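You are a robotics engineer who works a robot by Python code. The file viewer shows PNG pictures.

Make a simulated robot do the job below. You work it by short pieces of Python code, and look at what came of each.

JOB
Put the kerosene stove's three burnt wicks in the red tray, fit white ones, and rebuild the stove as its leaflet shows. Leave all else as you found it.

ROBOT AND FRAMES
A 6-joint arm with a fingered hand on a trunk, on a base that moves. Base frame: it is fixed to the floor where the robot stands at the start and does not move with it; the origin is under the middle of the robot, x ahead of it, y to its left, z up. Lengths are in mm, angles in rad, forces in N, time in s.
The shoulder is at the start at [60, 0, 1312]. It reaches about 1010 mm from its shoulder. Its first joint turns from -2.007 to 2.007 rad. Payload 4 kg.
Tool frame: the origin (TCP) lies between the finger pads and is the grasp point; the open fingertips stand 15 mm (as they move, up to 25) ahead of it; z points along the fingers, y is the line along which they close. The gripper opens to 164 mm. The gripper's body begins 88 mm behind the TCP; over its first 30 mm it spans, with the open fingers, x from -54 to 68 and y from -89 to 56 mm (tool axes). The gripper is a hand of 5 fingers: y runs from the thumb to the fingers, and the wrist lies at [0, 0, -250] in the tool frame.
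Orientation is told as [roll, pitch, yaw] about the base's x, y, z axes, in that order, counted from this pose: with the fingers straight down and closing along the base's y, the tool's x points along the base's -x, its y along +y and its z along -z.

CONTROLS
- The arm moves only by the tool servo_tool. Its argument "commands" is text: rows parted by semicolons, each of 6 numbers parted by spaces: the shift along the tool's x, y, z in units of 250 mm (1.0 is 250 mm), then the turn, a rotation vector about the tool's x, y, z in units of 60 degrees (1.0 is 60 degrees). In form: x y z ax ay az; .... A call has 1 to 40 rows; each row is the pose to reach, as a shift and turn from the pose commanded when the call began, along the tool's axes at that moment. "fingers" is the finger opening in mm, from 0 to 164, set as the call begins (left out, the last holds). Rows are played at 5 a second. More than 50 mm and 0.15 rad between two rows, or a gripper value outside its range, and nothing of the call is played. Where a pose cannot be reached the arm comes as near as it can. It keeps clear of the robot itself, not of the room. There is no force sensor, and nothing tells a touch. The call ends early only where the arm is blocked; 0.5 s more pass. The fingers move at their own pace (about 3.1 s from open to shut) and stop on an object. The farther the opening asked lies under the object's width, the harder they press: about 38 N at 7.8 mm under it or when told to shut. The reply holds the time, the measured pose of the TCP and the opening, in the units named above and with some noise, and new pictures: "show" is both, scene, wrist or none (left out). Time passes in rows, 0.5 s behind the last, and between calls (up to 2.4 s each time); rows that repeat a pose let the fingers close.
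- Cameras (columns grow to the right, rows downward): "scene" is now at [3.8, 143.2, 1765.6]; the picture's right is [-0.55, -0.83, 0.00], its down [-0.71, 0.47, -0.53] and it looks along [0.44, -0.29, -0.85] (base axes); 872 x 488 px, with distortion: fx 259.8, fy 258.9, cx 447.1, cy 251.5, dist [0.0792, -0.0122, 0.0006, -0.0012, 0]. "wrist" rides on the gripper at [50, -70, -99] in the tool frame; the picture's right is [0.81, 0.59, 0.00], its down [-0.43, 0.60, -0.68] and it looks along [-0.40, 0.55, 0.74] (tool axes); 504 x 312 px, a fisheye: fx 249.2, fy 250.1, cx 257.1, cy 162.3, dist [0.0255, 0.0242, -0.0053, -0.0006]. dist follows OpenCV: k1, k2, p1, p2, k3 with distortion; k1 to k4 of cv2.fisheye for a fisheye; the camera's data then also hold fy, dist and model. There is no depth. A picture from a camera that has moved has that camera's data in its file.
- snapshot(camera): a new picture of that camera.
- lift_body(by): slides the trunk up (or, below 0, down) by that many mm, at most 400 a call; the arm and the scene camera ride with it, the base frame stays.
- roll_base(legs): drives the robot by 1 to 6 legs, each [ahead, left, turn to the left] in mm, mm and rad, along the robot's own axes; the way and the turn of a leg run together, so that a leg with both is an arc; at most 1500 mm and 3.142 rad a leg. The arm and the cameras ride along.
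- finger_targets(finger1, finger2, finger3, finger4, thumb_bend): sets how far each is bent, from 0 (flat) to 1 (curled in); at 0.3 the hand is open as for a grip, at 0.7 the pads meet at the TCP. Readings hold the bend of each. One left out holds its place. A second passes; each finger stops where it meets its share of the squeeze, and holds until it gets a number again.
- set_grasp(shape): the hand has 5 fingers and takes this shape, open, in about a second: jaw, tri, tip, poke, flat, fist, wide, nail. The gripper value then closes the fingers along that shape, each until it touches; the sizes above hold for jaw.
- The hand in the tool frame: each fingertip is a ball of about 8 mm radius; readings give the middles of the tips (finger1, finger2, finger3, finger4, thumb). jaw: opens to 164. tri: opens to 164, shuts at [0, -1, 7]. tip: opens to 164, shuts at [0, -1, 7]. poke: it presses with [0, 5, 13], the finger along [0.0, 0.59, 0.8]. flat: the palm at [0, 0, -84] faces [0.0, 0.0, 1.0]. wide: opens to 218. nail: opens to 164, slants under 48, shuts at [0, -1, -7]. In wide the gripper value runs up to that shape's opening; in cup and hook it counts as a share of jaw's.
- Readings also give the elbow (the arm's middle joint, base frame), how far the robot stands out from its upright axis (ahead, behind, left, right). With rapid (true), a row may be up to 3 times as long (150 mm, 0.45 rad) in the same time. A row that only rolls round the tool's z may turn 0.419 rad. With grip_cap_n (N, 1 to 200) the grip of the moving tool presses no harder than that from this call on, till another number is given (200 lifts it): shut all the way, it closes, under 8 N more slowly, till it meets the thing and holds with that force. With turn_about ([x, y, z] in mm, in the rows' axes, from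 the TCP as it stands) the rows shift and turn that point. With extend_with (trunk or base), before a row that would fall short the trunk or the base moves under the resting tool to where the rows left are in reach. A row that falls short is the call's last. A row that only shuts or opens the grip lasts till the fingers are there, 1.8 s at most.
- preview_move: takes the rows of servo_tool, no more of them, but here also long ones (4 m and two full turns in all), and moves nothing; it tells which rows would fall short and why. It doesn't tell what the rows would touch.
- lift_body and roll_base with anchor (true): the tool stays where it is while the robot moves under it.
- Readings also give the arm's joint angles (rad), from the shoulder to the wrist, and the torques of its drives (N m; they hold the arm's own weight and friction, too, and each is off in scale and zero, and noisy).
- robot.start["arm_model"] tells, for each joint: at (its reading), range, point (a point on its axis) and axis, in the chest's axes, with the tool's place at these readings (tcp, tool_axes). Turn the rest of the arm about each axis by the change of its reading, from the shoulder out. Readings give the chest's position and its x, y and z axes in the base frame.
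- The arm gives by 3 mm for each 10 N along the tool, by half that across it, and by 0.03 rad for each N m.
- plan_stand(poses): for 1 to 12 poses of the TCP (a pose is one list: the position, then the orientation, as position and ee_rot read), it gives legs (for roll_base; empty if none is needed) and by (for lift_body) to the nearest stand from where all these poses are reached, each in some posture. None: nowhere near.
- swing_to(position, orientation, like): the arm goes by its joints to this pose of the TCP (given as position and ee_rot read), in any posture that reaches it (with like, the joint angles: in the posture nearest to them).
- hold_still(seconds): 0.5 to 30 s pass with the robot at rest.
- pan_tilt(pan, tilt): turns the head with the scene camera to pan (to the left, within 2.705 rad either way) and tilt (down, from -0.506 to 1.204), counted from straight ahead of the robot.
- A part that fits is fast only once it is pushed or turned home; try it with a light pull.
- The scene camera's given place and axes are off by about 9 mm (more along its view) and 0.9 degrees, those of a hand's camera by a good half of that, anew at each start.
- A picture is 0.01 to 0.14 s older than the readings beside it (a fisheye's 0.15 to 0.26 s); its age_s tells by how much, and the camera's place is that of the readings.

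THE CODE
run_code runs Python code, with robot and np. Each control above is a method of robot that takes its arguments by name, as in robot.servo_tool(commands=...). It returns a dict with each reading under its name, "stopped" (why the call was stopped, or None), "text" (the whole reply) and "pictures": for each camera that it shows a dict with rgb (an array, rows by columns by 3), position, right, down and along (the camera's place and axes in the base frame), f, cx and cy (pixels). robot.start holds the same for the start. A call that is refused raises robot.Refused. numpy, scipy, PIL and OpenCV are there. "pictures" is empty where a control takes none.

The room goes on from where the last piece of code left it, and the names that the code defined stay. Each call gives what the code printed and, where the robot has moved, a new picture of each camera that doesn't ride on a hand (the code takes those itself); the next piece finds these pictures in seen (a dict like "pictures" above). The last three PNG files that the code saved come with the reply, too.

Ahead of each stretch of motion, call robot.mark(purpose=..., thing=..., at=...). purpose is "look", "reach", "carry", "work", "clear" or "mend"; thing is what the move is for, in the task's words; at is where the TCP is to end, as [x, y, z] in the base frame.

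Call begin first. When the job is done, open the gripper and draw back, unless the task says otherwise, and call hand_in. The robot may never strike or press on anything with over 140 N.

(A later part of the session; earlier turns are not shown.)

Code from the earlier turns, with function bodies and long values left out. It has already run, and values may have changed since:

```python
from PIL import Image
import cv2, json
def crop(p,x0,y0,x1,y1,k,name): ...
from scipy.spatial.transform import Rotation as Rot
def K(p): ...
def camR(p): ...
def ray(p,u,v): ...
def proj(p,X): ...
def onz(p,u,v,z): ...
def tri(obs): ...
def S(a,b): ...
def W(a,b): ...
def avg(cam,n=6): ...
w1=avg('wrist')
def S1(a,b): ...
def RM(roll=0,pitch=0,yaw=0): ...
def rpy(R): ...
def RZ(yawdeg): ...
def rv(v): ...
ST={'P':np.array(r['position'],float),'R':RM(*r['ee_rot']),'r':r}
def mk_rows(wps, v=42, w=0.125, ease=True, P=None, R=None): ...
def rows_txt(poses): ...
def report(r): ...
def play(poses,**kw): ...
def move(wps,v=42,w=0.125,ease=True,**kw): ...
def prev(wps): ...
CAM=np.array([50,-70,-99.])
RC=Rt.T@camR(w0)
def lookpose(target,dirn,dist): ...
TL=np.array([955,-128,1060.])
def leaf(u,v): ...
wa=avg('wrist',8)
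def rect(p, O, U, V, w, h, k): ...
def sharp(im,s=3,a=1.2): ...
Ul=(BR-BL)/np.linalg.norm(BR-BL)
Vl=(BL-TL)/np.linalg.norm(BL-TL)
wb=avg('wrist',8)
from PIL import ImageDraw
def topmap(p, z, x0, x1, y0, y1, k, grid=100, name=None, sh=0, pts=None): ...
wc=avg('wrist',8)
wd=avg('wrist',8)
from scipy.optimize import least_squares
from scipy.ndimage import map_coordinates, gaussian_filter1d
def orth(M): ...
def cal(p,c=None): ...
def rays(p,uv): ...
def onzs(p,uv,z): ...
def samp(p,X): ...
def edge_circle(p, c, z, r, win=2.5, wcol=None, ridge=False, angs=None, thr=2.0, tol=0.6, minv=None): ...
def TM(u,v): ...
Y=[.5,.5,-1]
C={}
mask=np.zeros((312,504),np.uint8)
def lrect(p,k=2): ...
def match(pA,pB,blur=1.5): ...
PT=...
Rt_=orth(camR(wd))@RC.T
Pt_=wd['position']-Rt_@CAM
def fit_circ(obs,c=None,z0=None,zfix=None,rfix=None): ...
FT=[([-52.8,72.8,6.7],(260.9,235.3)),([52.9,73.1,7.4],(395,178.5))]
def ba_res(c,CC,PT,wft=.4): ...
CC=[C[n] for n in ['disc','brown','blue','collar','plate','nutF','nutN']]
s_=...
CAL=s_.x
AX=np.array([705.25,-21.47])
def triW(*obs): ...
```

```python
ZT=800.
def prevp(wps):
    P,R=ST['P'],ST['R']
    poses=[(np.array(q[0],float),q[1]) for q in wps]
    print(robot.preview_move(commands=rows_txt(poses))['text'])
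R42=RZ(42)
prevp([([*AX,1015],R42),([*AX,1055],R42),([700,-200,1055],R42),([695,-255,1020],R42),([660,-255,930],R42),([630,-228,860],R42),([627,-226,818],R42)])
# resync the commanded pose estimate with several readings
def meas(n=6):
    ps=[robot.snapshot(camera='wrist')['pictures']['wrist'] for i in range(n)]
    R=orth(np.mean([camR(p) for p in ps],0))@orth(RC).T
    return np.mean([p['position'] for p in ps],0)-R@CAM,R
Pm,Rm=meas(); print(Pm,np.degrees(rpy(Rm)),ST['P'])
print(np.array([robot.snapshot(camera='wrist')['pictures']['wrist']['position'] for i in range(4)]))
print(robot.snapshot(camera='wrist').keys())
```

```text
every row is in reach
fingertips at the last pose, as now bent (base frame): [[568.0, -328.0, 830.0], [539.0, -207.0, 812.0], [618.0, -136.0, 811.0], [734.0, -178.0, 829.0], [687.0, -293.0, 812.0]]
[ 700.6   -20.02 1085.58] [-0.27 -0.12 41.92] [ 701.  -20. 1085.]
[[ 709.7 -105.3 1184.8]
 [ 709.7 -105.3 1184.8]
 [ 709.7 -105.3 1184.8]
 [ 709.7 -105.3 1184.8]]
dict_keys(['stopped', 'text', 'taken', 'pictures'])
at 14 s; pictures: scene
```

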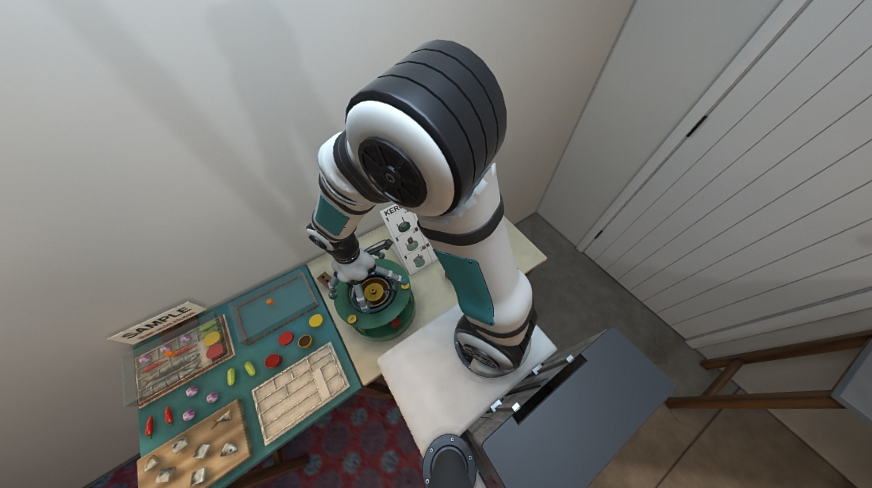

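```python
def hold(n=1,**kw): return play([(ST['P'].copy(),ST['R'].copy())]*n,**kw)
def tips_b(r=None):
    r=r or ST['r']; return np.array(r['position'])+np.array(r['fingertips'])@RM(*r['ee_rot']).T
def wshot(name='w.png',n=4,k=2.5):
    w=avg('wrist',n); crop(w,0,0,504,312,k,name); return w
robot.mark(purpose="reach",thing="trivet",at=[*AX,1015.5])
r=move([([*AX,1045],R42,25),([*AX,1015.5],R42,15)])
we=wshot('a.png')
r=hold(1,fingers=135,grip_cap_n=15)
print(r['fingertips'],r['bend']); print(tips_b())
wf=wshot()
```

```text
t 15.9 pos [ 704.3  -21.1 1016.3] rpy [-0.1  0.1 41.9] err [-1.   0.4  0.8] [-0.2  0.  -0.1] open 163.8 stop None
   q [-0.419, 0.422, 0.0, 2.29, -0.002, 0.431, -1.698] tau [-0.01, -16.25, -0.41, -5.44, 0.08, -0.17, 0.13]
t 17.0 pos [ 705.8  -21.5 1016.6] rpy [-0.2  0.1 41.9] err [ 0.5 -0.   1.1] [-0.2 -0.1 -0.1] open 147.6 stop None
   q [-0.421, 0.419, 0.0, 2.29, -0.007, 0.433, -1.693] tau [0.3, -15.66, 0.35, -5.38, 0.13, -0.27, 0.08]
[[107.1, -35.3, -6.2], [47.7, 66.1, 6.7], [-47.7, 64.2, 6.4], [-107.3, -35.3, -6.1], [-0.6, -82.5, 7.2]] [0.1, 0.34, 0.35, 0.1, 0.34]
[[ 649.72 -119.31 1023.16]
 [ 626.15   -4.24 1009.73]
 [ 698.38   58.11 1009.85]
 [ 809.2    23.98 1022.63]
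 [ 761.39  -82.5  1009.73]]
at 17 s; pictures: scene, a.png, w.png
```

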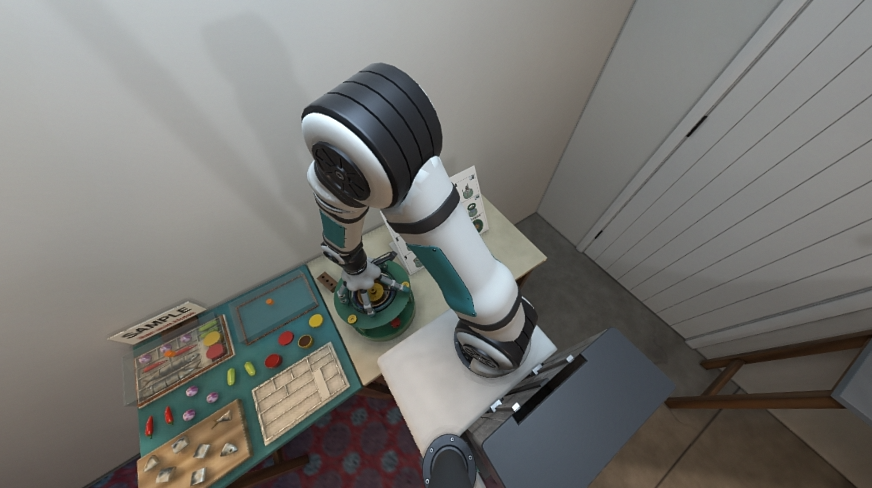

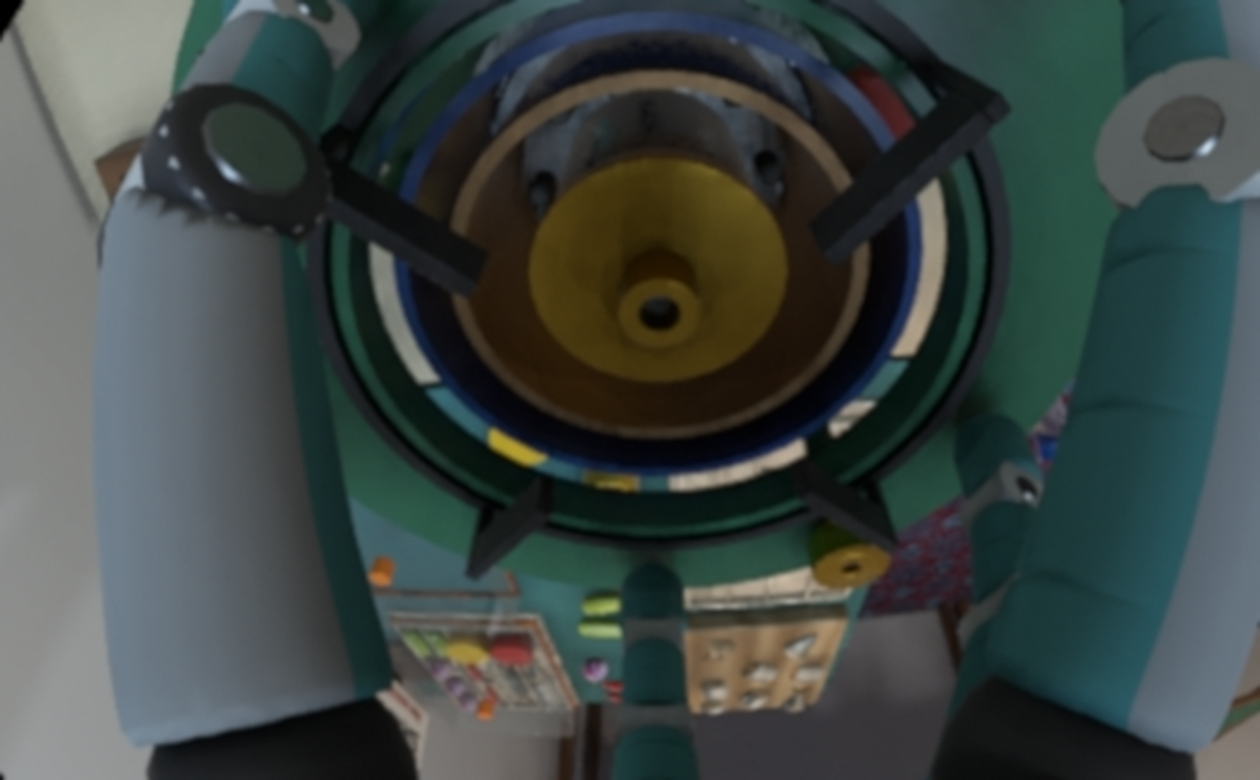

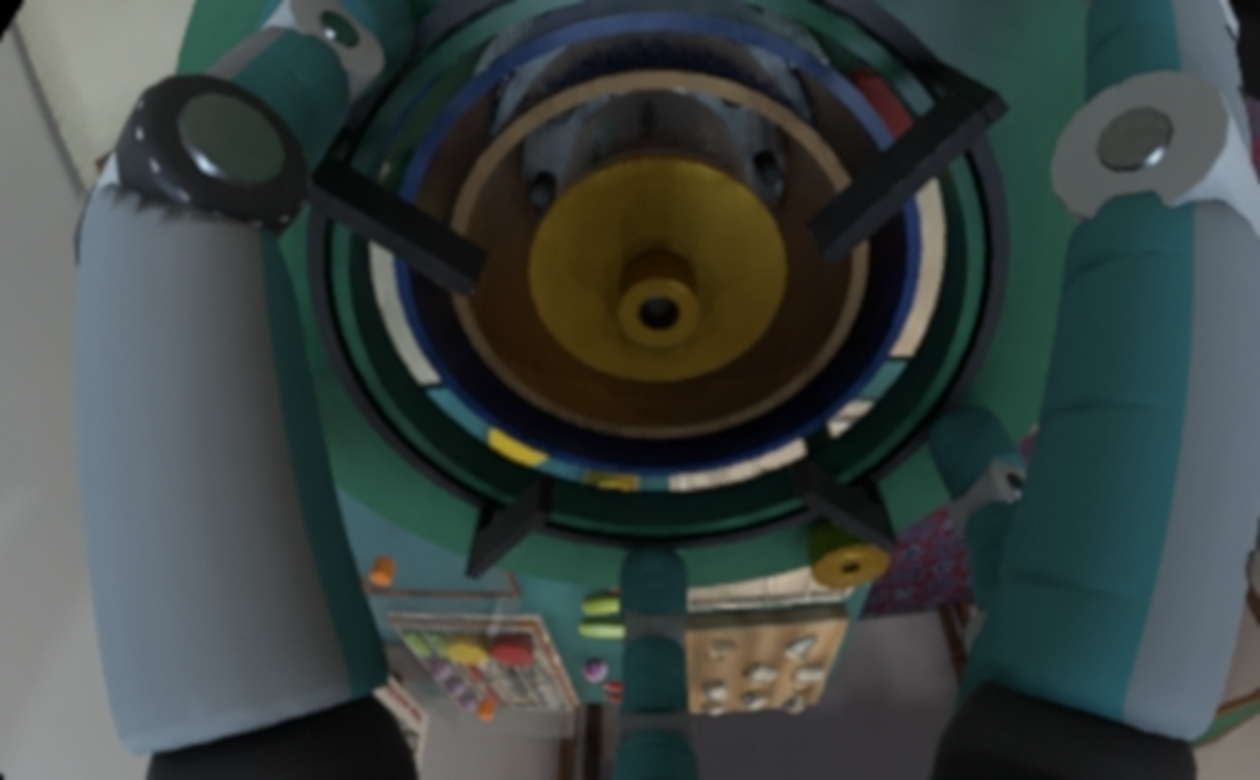

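```python
geo={'disc':(984.65,30.43,Y),'brown':(986.5,47.6,'r'),'blue':(989.6,59.9,'b'),'collar':(1005.4,68,'g'),'plate':(996,116.7,None)}
RW={'r':[1,.5,0],'b':[-.5,-.3,1],'g':[-.3,1,0]}
for n,(z,r_,w_) in geo.items():
    if n=='plate': continue
    rid=isinstance(w_,str)
    x,uv,q=edge_circle(cal(wf),AX,z,r_,wcol=RW[w_] if rid else w_,ridge=rid,win=3 if rid else 2.5,tol=.5)
    print(n,x,q); C[n].append((wf,uv))
CC=[C[n] for n in ['disc','brown','blue','collar','plate','nutF','nutN']]
s_=least_squares(ba_res,CAL,args=(CC,PT,.4),x_scale=[1,1,1,.004,.004,.004],loss='soft_l1')
print(s_.x[:3],np.degrees(s_.x[3:]),s_.cost)
for n in C:
    if len(C[n])>1: x,e=fit_circ(C[n],s_.x); print('  ',n,x,e.std().round(2))
CAL=s_.x
def overlay(p,circs,name='a.png',k=2.5,box=(0,0,504,312),pts=(),gain=1.):
    x0,y0,x1,y1=box
    I=Image.fromarray(np.clip(p['rgb'][y0:y1,x0:x1]*gain,0,255).astype(np.uint8)).resize((int((x1-x0)*k),int((y1-y0)*k)),Image.LANCZOS); d=ImageDraw.Draw(I)
    for c,z,r_ in circs:
        a=np.linspace(0,2*np.pi,int(max(16,min(120,r_*3))),endpoint=False); X=np.c_[c[0]+r_*np.cos(a),c[1]+r_*np.sin(a),np.full(len(a),z)]
        for u,v in (proj(p,X)+.5-[x0,y0])*k: d.ellipse([u-1,v-1,u+1,v+1],fill=(255,0,255))
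    for X in pts:
        u,v=(proj(p,X)[0]+.5-[x0,y0])*k; d.line([u-5,v,u+5,v],fill=(255,0,0)); d.line([u,v-5,u,v+5],fill=(255,0,0))
    I.save(name)
overlay(cal(wf),[(AX,1005.5,75.3),(AX,996,75.3),(AX,996,116.7),(AX,1005.5,66.5),(AX,994,66.5)],gain=2,pts=tips_b())
```

```text
disc [704.64 -23.19  30.04] (89, 0.2)
brown [704.49 -23.22  46.77] (58, 0.18)
blue [704.56 -23.03  58.97] (52, 0.15)
collar [704.55 -23.53  66.59] (33, 0.2)
[-4.    6.57  5.36] [0.25 0.14 0.36] 58.0366378612335
   disc [705.46 -21.23 986.22  31.22] 0.28
   brown [705.38 -21.21 988.4   48.71] 0.32
   blue [705.42 -21.26 991.87  61.23] 0.33
   collar [ 705.39  -21.22 1007.87   69.55] 0.33
   hoop [ 705.5   -21.14 1009.45   77.02] 0.42
   plate [704.36 -20.84 998.45 119.1 ] 0.36
   nutF [ 808.48    0.11 1011.85   12.72] 0.31
   nutN [ 636.1    56.46 1013.52   12.44] 0.24
at 17 s; pictures: a.png
```

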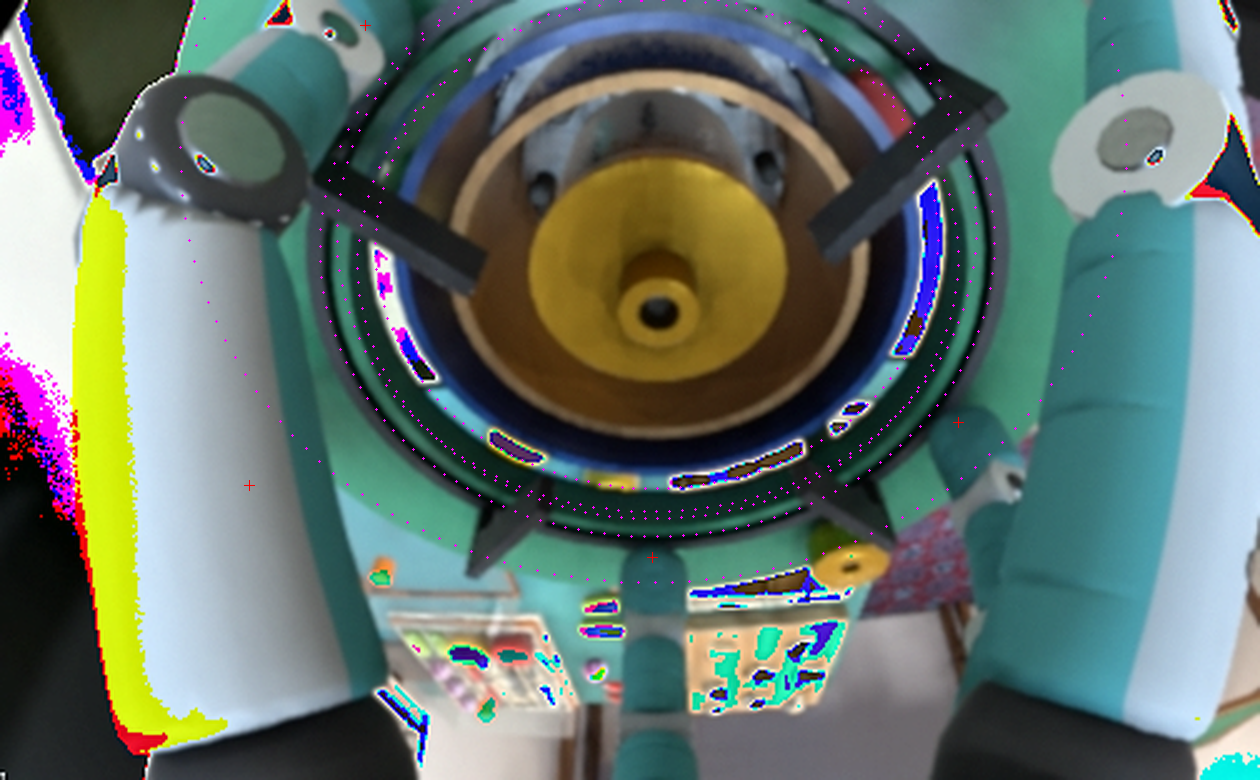

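```python
print(we['position'],wf['position'],np.degrees(Rot.from_matrix(orth(camR(we))@orth(camR(wf)).T).as_rotvec()))
def toolpose(p):
    R=orth(camR(p))@orth(RC).T; return np.array(p['position'])-R@CAM,R
print(toolpose(we)[0],np.degrees(rpy(toolpose(we)[1])),toolpose(wf)[0],np.degrees(rpy(toolpose(wf)[1])))
from scipy.sparse import lil_matrix
def BA(CC,PT,FTs,c0,sp=.4,sr=.0012,wft=.4,verbose=True,extra=None):
    views=[]
    for ob in CC:
        for p_,_ in ob:
            if not any(p_ is v for v in views): views.append(p_)
    for ob in PT:
        for p_,_,_ in ob:
            if not any(p_ is v for v in views): views.append(p_)
    vi=lambda p_:[i for i,v in enumerate(views) if v is p_][0]
    nv=len(views)
    unit=dict(views[0]); unit.update(position=np.zeros(3),right=np.array([1.,0,0]),down=np.array([0,1.,0]),along=np.array([0,0,1.]))
    CD=[[(vi(p_),rays(unit,uv)) for p_,uv in ob] for ob in CC]
    PD=[[(vi(p_),rays(unit,[[u,v]])[0]) for p_,u,v in ob] for ob in PT]
    c_init=[fit_circ(ob,c0)[0] for ob in CC]
    RCo=orth(RC); VR=[orth(camR(v)) for v in views]; TP=[toolpose(v)[0] for v in views]
    FD=[(np.array(t,float),rays(unit,[uv])[0]) for t,uv in FTs]
    def cams(x):
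        c=x[:6]; out=[]
        for i,v in enumerate(views):
            e=x[6+6*i:12+6*i]; E=rv(e[3:]*sr)
            o=np.array(v['position'])+VR[i]@c[:3]
            out.append((TP[i]+E@(o-TP[i])+e[:3]*sp,E@VR[i]@rv(c[3:]*.005)))
        return out
    def f(x):
        c=x[:6]; cm=cams(x); out=[c[:3]/[4,4,6],c[3:]/1.2,x[6:6+6*nv]]
        for j,ob in enumerate(CD):
            g=x[6+6*nv+4*j:10+6*nv+4*j]
            for i,d in ob:
                o,R=cm[i]; D=d@R.T; t=(g[2]-o[2])/D[:,2]; X=o+D*t[:,None]
                out.append((np.hypot(X[:,0]-g[0],X[:,1]-g[1])-g[3])*250/t*np.abs(D[:,2])**.5*np.sqrt(8/len(t))/.2)
        for ob in PD:
            A=np.zeros((3,3));b=np.zeros(3);Ms=[]
            for i,d in ob:
                o,R=cm[i]; D=R@d; M=np.eye(3)-np.outer(D,D); A+=M;b+=M@o;Ms.append((M,o))
            X=np.linalg.solve(A,b)
            for M,o in Ms: out.append(M@(X-o)/np.linalg.norm(X-o)*250/.4)
        o=CAM+RCo@c[:3]; R=RCo@rv(c[3:]*.005)
        for t,d in FD:
            e=(t-o)/np.linalg.norm(t-o); out.append((e-R@d)*250*wft)
        if extra: out.append(extra(x[6+6*nv:].reshape(-1,4)))
        return np.concatenate(out)
    x0=np.r_[c0[:3],c0[3:]/.005,np.zeros(6*nv),np.ravel(c_init)]
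    s=least_squares(f,x0,loss='soft_l1',f_scale=2.)
    c=np.r_[s.x[:3],s.x[3:6]*.005]; sd=np.sqrt(np.diag(np.linalg.inv(s.jac.T@s.jac)))
    G=s.x[6+6*nv:].reshape(-1,4)
    if verbose:
        print('cal',c[:3],np.degrees(c[3:]),'sd',sd[:3],np.degrees(sd[3:6]*.005),'cost',round(s.cost,1),'tool',RCo@c[:3])
        print('view err',s.x[6:6+6*nv].reshape(-1,6).round(1).tolist())
        print(np.c_[G,sd[6+6*nv:].reshape(-1,4)])
    return c,G
for wft in [0,.4]: c,G=BA(CC,PT,FT,CAL,wft=wft)
```

```text
[ 713.9 -106.2 1114.5] [ 713.8 -106.3 1115.3] [0.09 0.14 0.05]
[ 704.55  -21.19 1015.07] [-0.25  0.14 41.85] [ 704.76  -21.44 1015.71] [-0.41  0.1  41.8 ]
cal [-3.24  3.37  8.  ] [ 0.14 -0.1   0.13] sd [0.52 2.66 2.61] [0.08 0.12 0.13] cost 94.9 tool [-7.26  4.5   3.59]
view err [[0.1, -0.2, 1.3, -0.1, -0.4, 0.0], [-0.7, -0.2, -2.2, 0.2, 0.9, -0.0], [0.6, 0.4, 0.4, -0.5, -0.6, 0.0], [0.0, 0.0, -0.0, -0.1, -0.1, -0.1], [0.1, -0.2, -0.3, -0.3, 0.2, 0.1], [-0.1, 0.2, 0.3, 0.1, -0.1, -0.1]]
[[ 705.68  -21.87  982.95   31.08    0.4     0.41    3.93    0.19]
 [ 705.59  -21.84  984.91   48.5     0.4     0.41    3.93    0.29]
 [ 705.65  -21.84  988.28   61.02    0.4     0.41    3.93    0.37]
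 [ 705.62  -21.85 1004.1    69.33    0.4     0.4     3.9     0.42]
 [ 705.21  -21.66  993.9   119.51    0.43    0.44    3.9     0.78]
 [ 807.7    -0.9  1009.2    12.66    0.84    0.57    3.88    0.11]
 [ 636.11   56.18 1008.72   12.46    0.59    0.68    3.89    0.11]]
cal [-3.2   1.74  9.48] [ 0.13 -0.12  0.12] sd [0.51 1.06 1.14] [0.08 0.12 0.12] cost 95.5 tool [-7.11  4.37  5.78]
view err [[0.2, -0.2, 1.5, -0.1, -0.4, -0.0], [-0.8, -0.2, -2.1, 0.1, 1.0, -0.0], [0.6, 0.5, 0.3, -0.5, -0.6, 0.0], [-0.1, -0.1, -0.0, -0.1, -0.1, -0.2], [0.3, -0.1, -0.2, -0.3, -0.0, 0.1], [-0.2, 0.2, 0.3, 0.1, -0.0, -0.1]]
[[ 705.69  -21.94  980.6    31.11    0.39    0.4     1.71    0.19]
 [ 705.6   -21.91  982.56   48.55    0.39    0.4     1.71    0.29]
 [ 705.66  -21.91  985.93   61.08    0.39    0.4     1.7     0.36]
 [ 705.63  -21.92 1001.77   69.41    0.39    0.39    1.65    0.41]
 [ 705.23  -21.74  991.61  119.61    0.42    0.43    1.75    0.78]
 [ 807.82   -0.94 1006.88   12.68    0.82    0.55    1.69    0.1 ]
 [ 636.04   56.18 1006.39   12.47    0.57    0.69    1.66    0.11]]
at 17 s; pictures: none, as the robot has not moved
```

```python
CAL=c; AX=np.array([705.6,-21.9])
robot.mark(purpose="reach",thing="trivet",at=[*AX,1008])
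r=move([([*AX,1015],R42,1),([*AX,1008],R42,4)],ease=False,fingers=164)
r=hold(1,fingers=140,grip_cap_n=20)
print(r['fingertips'],r['bend']); print(tips_b())
wg=wshot()
```

```text
t 19.1 pos [ 705.8  -20.3 1009.1] rpy [-0.1  0.1 41.9] err [0.2 1.6 1.1] [-0.2  0.  -0.1] open 163.9 stop None
   q [-0.417, 0.442, 0.0, 2.286, 0.0, 0.414, -1.7] tau [-0.23, -16.59, -0.11, -5.38, 0.11, -0.18, 0.05]
t 19.8 pos [ 704.4  -20.6 1009.6] rpy [-0.1  0.1 41.9] err [-1.2  1.3  1.6] [-0.1 -0.  -0.1] open 154.8 stop None
   q [-0.417, 0.44, 0.0, 2.286, 0.0, 0.414, -1.702] tau [0.44, -14.49, -0.13, -4.55, 0.25, -0.26, 0.1]
[[111.1, -35.6, -10.0], [48.5, 67.1, 7.5], [-48.3, 66.9, 8.6], [-110.9, -36.1, -9.3], [0.3, -81.7, 7.6]] [0.0, 0.34, 0.34, 0.0, 0.32]
[[ 645.55 -121.31 1019.78]
 [ 623.48   -3.12 1002.01]
 [ 695.62   61.43 1000.82]
 [ 811.01   26.69 1018.86]
 [ 758.79  -81.59 1002.16]]
at 20 s; pictures: scene, w.png
```

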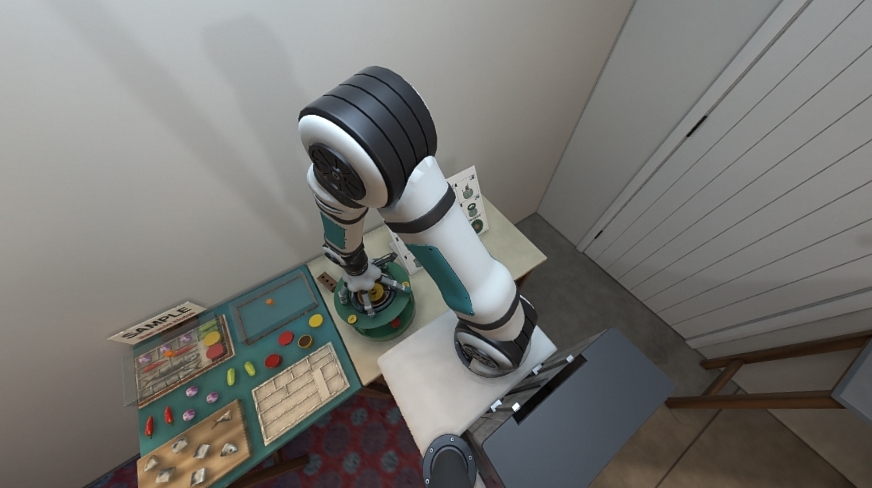

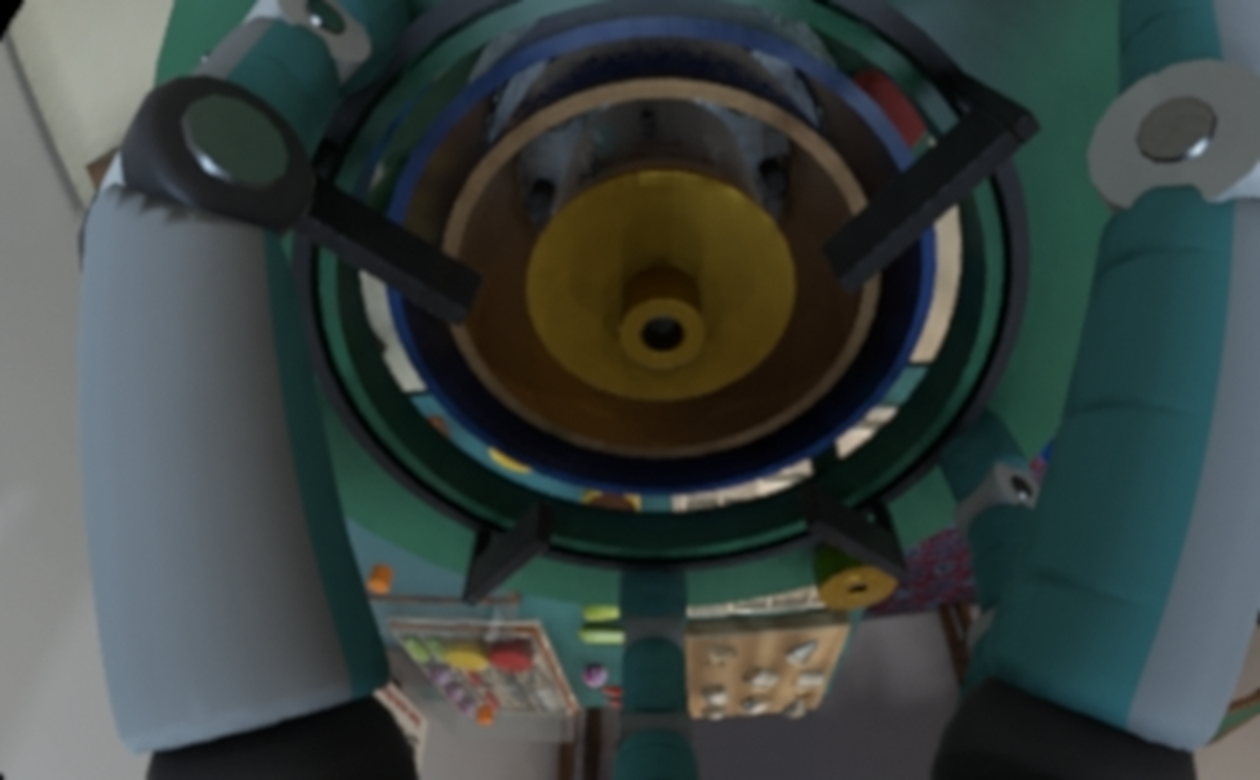

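```python
robot.mark(purpose="carry",thing="trivet",at=[624,-222,815])
r=move([([*AX,1009],R42,.6),([*AX,1020],R42,4),([*AX,1052],R42,14)],ease=False)
print(r['fingertips'],r['bend'])
wh=wshot()
```

```text
t 22.4 pos [ 707.1  -20.7 1051.7] rpy [-0.1  0.1 41.9] err [ 1.5  1.2 -0.3] [-0.2  0.  -0.1] open 149.5 stop None
   q [-0.415, 0.326, 0.0, 2.293, -0.002, 0.52, -1.702] tau [0.42, -15.67, 0.18, -6.84, 0.17, -0.14, 0.09]
[[89.2, -29.0, 4.2], [46.9, 64.8, 7.3], [-46.8, 63.8, 8.4], [-88.6, -28.9, 4.9], [0.4, -77.7, 7.9]] [0.27, 0.35, 0.35, 0.27, 0.34]
at 22 s; pictures: scene, w.png
```

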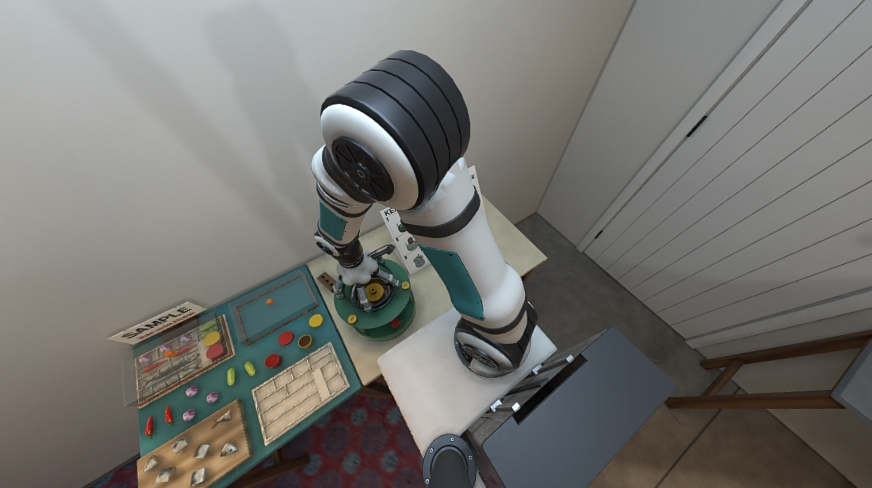

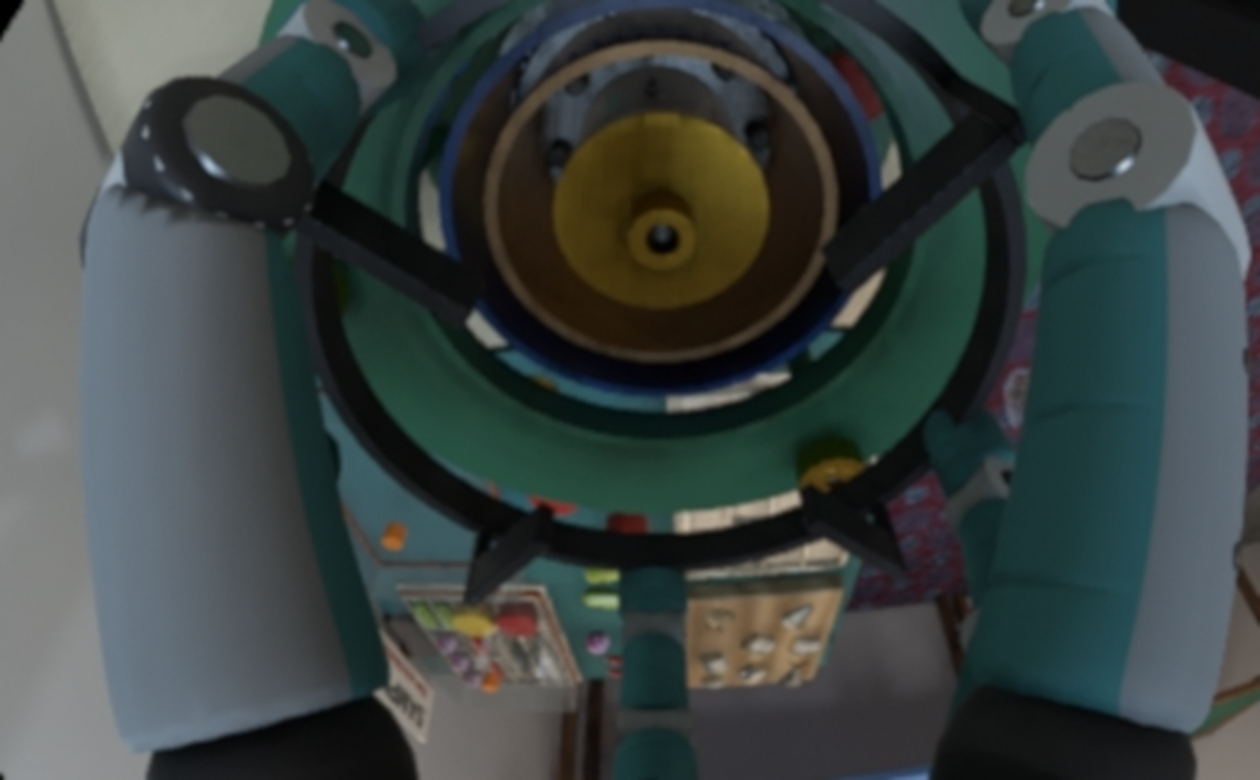

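```python
print(triW((wa,397,101),(w1,448,51))[0],triW((wb,895,96),(w1,746,402))[0])
R48=RZ(48)
TRV=np.array([624.,-222])
r=move([([700,-200,1055],R42),([695,-255,1020],R42),([660,-255,930],R48),([630,-230,865],R48,30),([*TRV,835],R48,18)])
wi=wshot()
topmap(cal(wi),797,480,830,-400,-50,3,grid=50,name='a.png')
```

```text
[ 878.19 -574.67  800.67] [ 803.53 -160.32  803.57]
t 25.5 pos [ 623.1 -221.7  835.2] rpy [ 0.   0.1 47.8] err [-0.9  0.3  0.2] [-0.1  0.1 -0.2] open 149.1 stop None
   q [0.113, 0.949, 0.0, 2.473, 0.0, -0.279, -2.337] tau [-0.5, -16.76, 0.21, 2.24, 0.02, -0.19, 0.14]
at 26 s; pictures: scene, w.png, a.png
```

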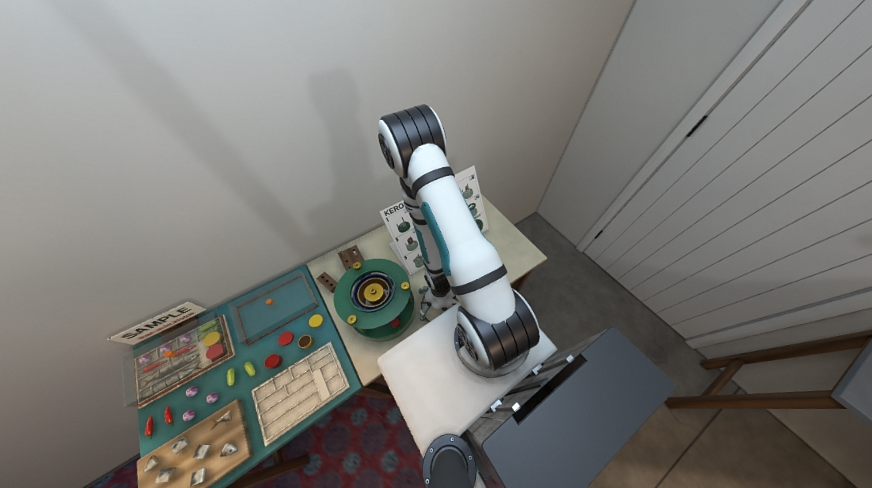

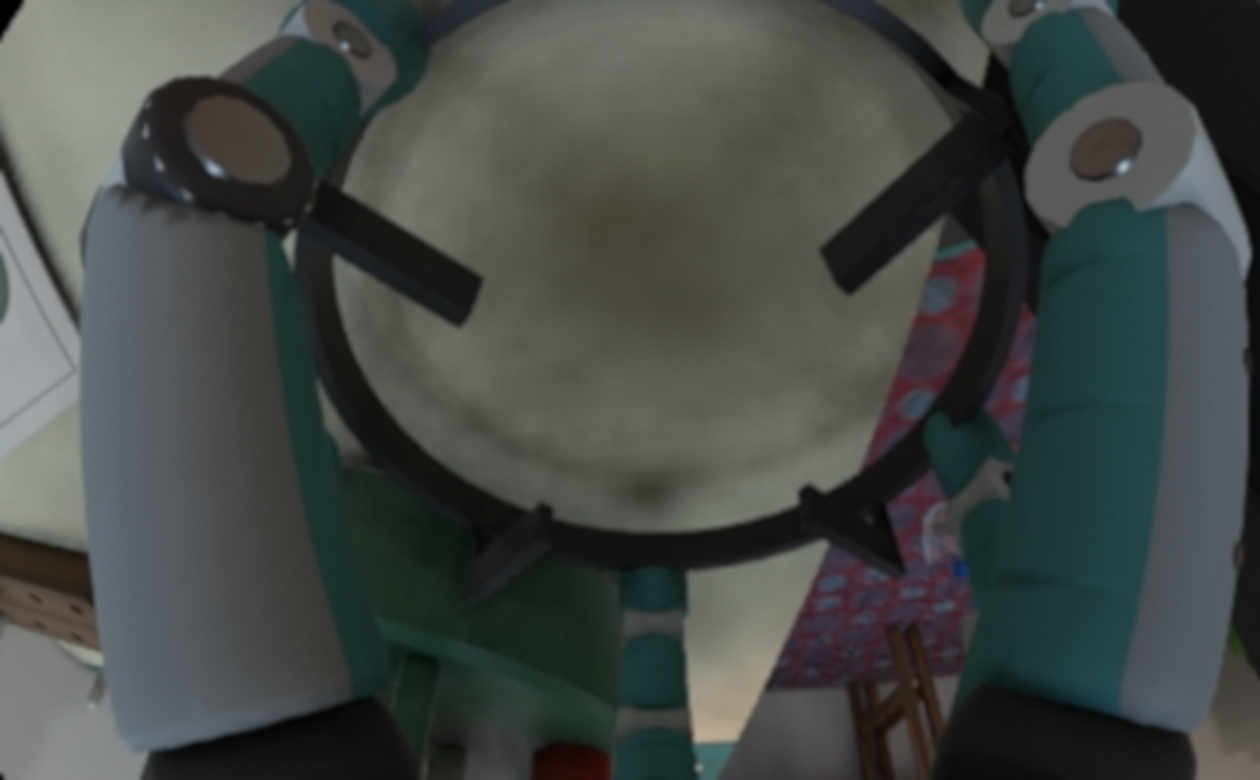

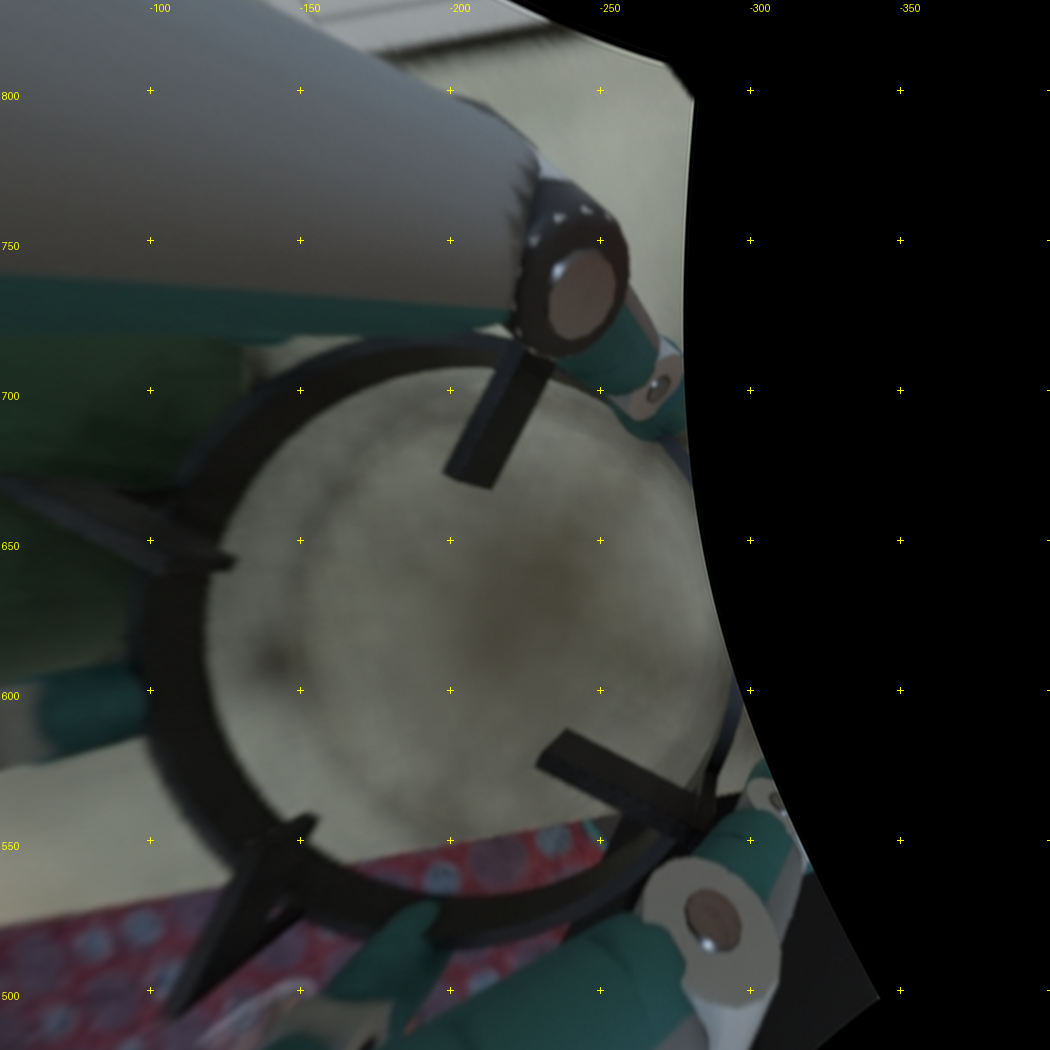

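```python
r=move([([*TRV,822],R48,8),([*TRV,816.5],R48,3)],ease=False)
wj=wshot('a.png')
print(r['fingertips'])
```

```text
t 26.6 pos [ 623.4 -221.6  817.6] rpy [ 0.1  0.1 47.8] err [-0.6  0.4  1.1] [-0.   0.2 -0.2] open 149.1 stop None
   q [0.113, 1.012, 0.0, 2.433, -0.002, -0.304, -2.335] tau [0.61, -17.95, -0.29, 2.07, 0.04, -0.17, 0.04]
[[89.2, -29.0, 4.2], [46.9, 64.8, 7.3], [-47.1, 64.7, 7.9], [-88.6, -28.9, 4.9], [0.4, -77.7, 7.9]]
at 27 s; pictures: scene, a.png
```

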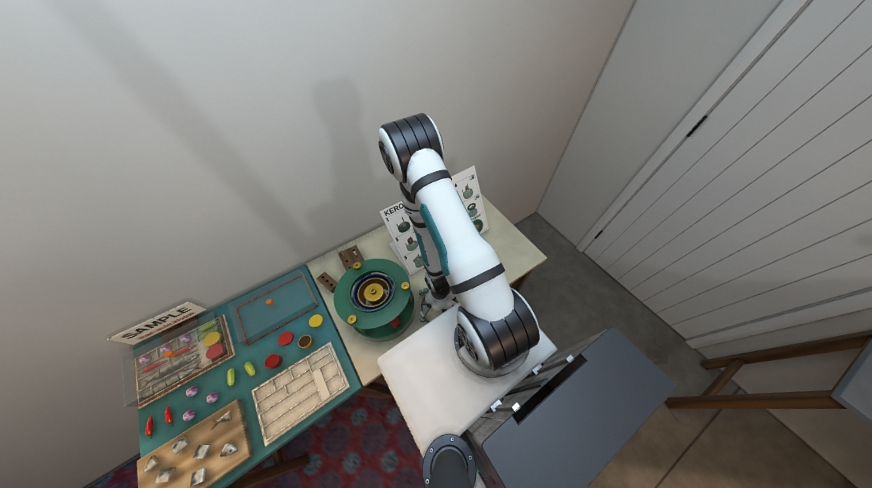

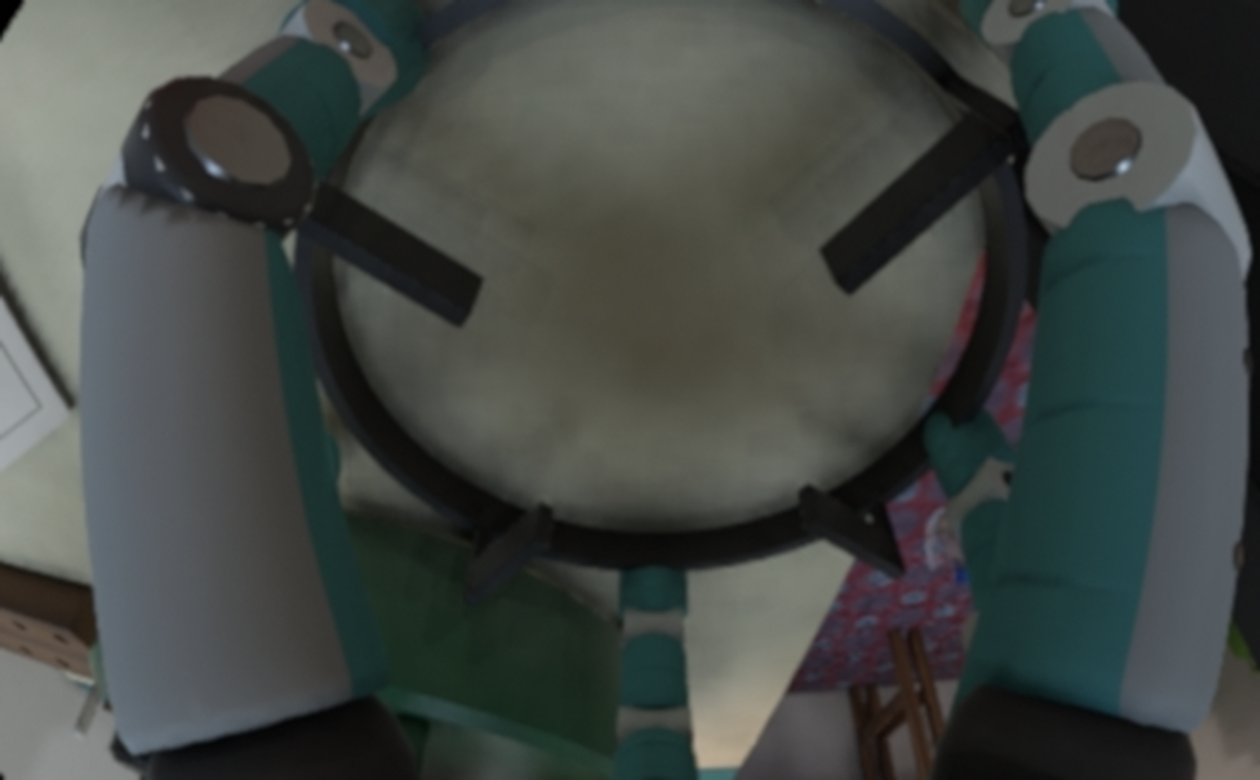

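```python
robot.mark(purpose="clear",thing="trivet",at=[630,-228,875])
r=robot.set_grasp(shape='jaw'); report(r); print(r['fingertips'])
wk=wshot('a.png')
r=move([([*TRV,845],R48,15),([630,-230,875],R48,25)],ease=False)
wl=wshot('b.png')
NUT={'F':np.array([807.6,-0.95]),'N':np.array([636.1,56.2])}
x,e=fit_circ(C['nutR'],zfix=1006.6); print(x)
NUT['R']=x[:2]
for k,v in NUT.items(): d=v-AX; print(k,np.hypot(*d),np.degrees(np.arctan2(d[1],d[0])))
```

```text
t 27.5 pos [ 623.6 -222.2  817.4] rpy [ 0.   0.1 47.8] err [-0.4 -0.2  0.9] [-0.1  0.1 -0.2] open 161.6 stop None
   q [0.112, 1.016, 0.0, 2.433, 0.0, -0.307, -2.335] tau [0.42, -17.11, -0.14, 1.73, 0.07, 0.04, 0.2]
[[85.9, -28.3, 6.8], [51.9, 71.9, 6.2], [-52.6, 71.7, 6.7], [-85.3, -28.3, 7.4], [-0.2, -88.7, 7.6]]
t 28.9 pos [ 630.3 -229.1  875.4] rpy [ 0.1  0.1 47.8] err [0.3 0.9 0.4] [-0.   0.2 -0.2] open 162.6 stop None
   q [0.147, 0.796, 0.0, 2.536, -0.002, -0.188, -2.367] tau [0.35, -15.8, 0.45, 0.45, 0.23, -0.05, 0.02]
[ 672.6  -120.84 1006.6    12.66]
F 104.12925861639465 11.60668731862817
N 104.54597074971373 131.66539813514493
R 104.29389614017188 -108.44331357961357
at 29 s; pictures: scene, a.png, b.png
```

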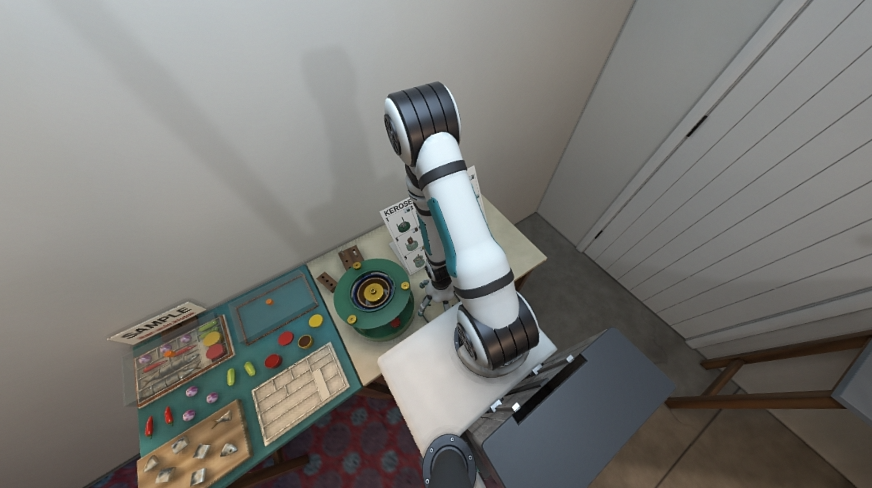

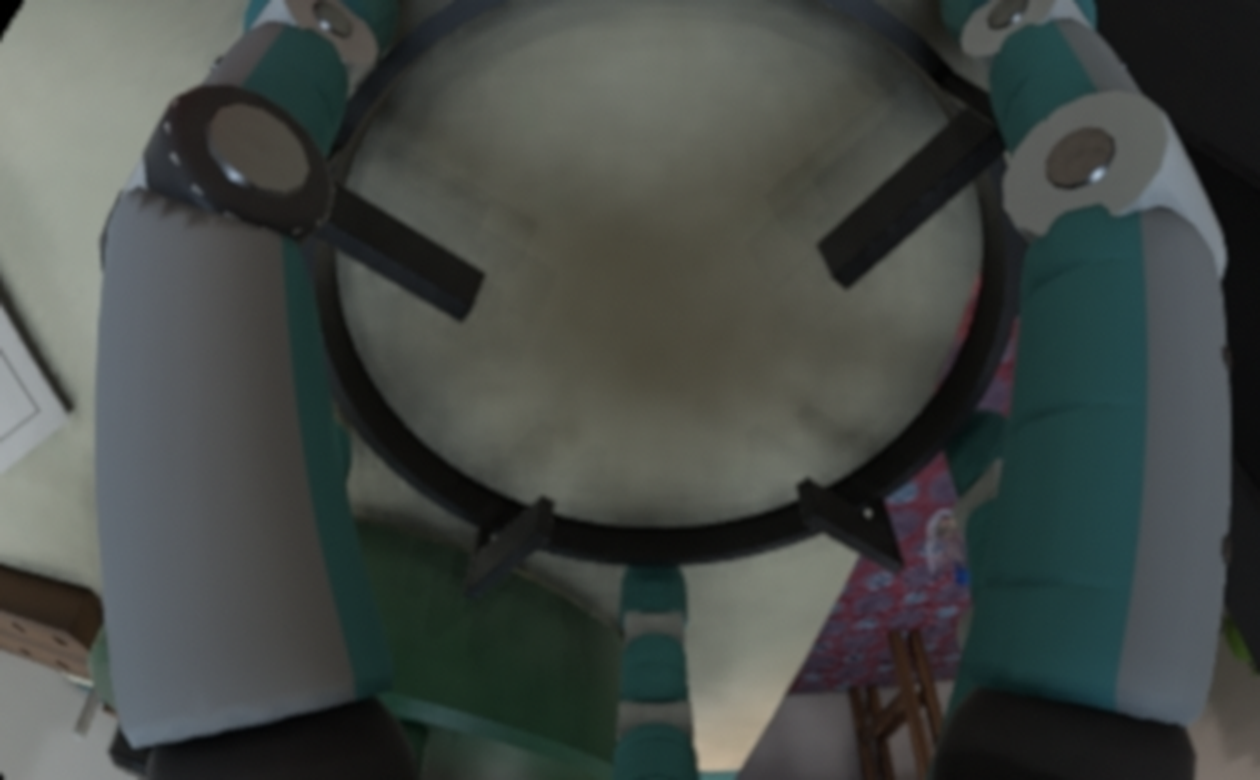

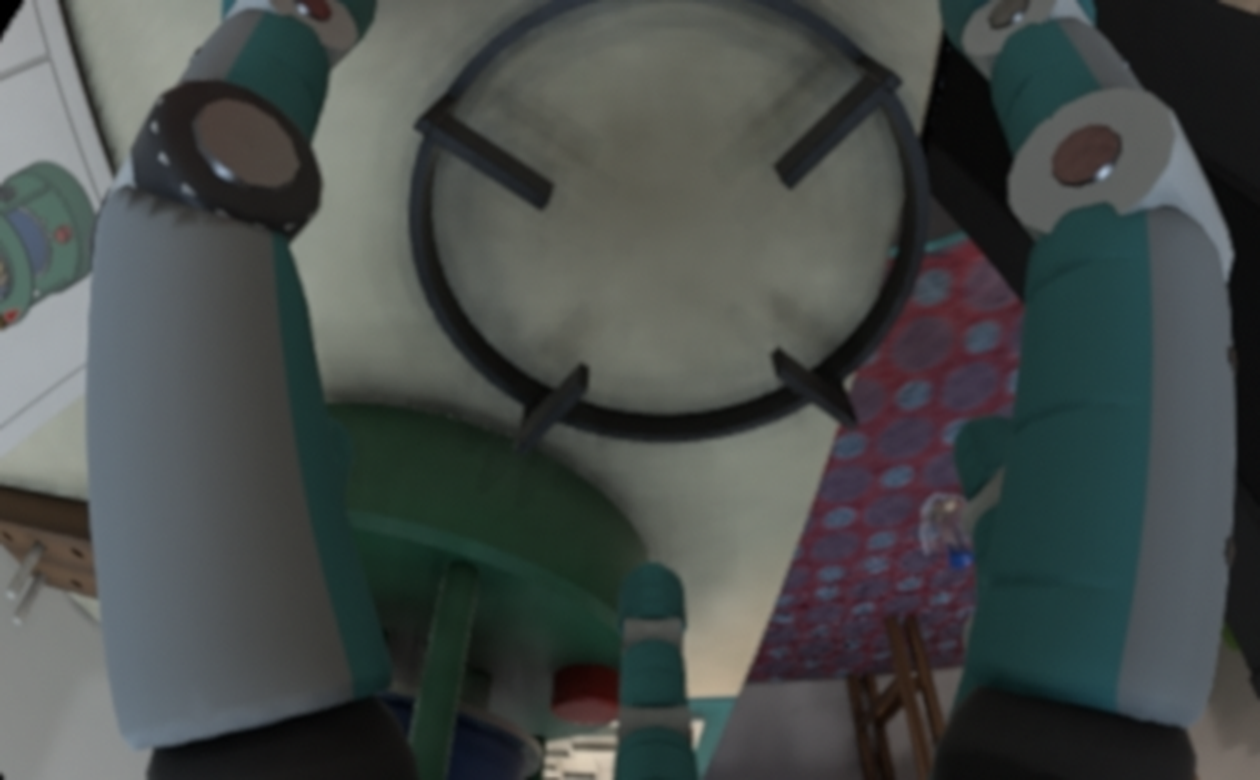

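```python
ZT=798.5
Rn=RZ(-18.4)
wps=[([660,-252,930],RZ(36)),([695,-240,1020],RZ(15)),([690,-190,1048],RZ(0)),([*NUT['R'],1040],Rn)]
prev(wps)
robot.mark(purpose="reach",thing="right-hand brass nut",at=[*NUT['R'],1009])
r=move(wps,fingers=38)
print(r['fingertips'])
wm=wshot()
```

```text
every row is in reach
fingertips at the last pose, as now bent (base frame): [[582.0, -120.0, 1034.0], [645.0, -35.0, 1034.0], [746.0, -69.0, 1034.0], [745.0, -174.0, 1034.0], [644.0, -206.0, 1035.0]]
t 31.8 pos [ 672.2 -120.4 1039.7] rpy [ -0.2  -0.1 -18.6] err [-0.4  0.4 -0.3] [-0.2  0.  -0.2] open 35.9 stop None
   q [-0.213, 0.216, 0.0, 2.525, -0.009, 0.4, -0.841] tau [-0.3, -11.36, 0.16, -5.79, 0.03, -0.1, 0.05]
[[13.3, -5.2, 2.1], [8.6, 11.8, 1.0], [-9.0, 11.8, 1.8], [-14.5, -5.4, 2.2], [-0.1, -20.7, 2.8]]
at 32 s; pictures: scene, w.png
```

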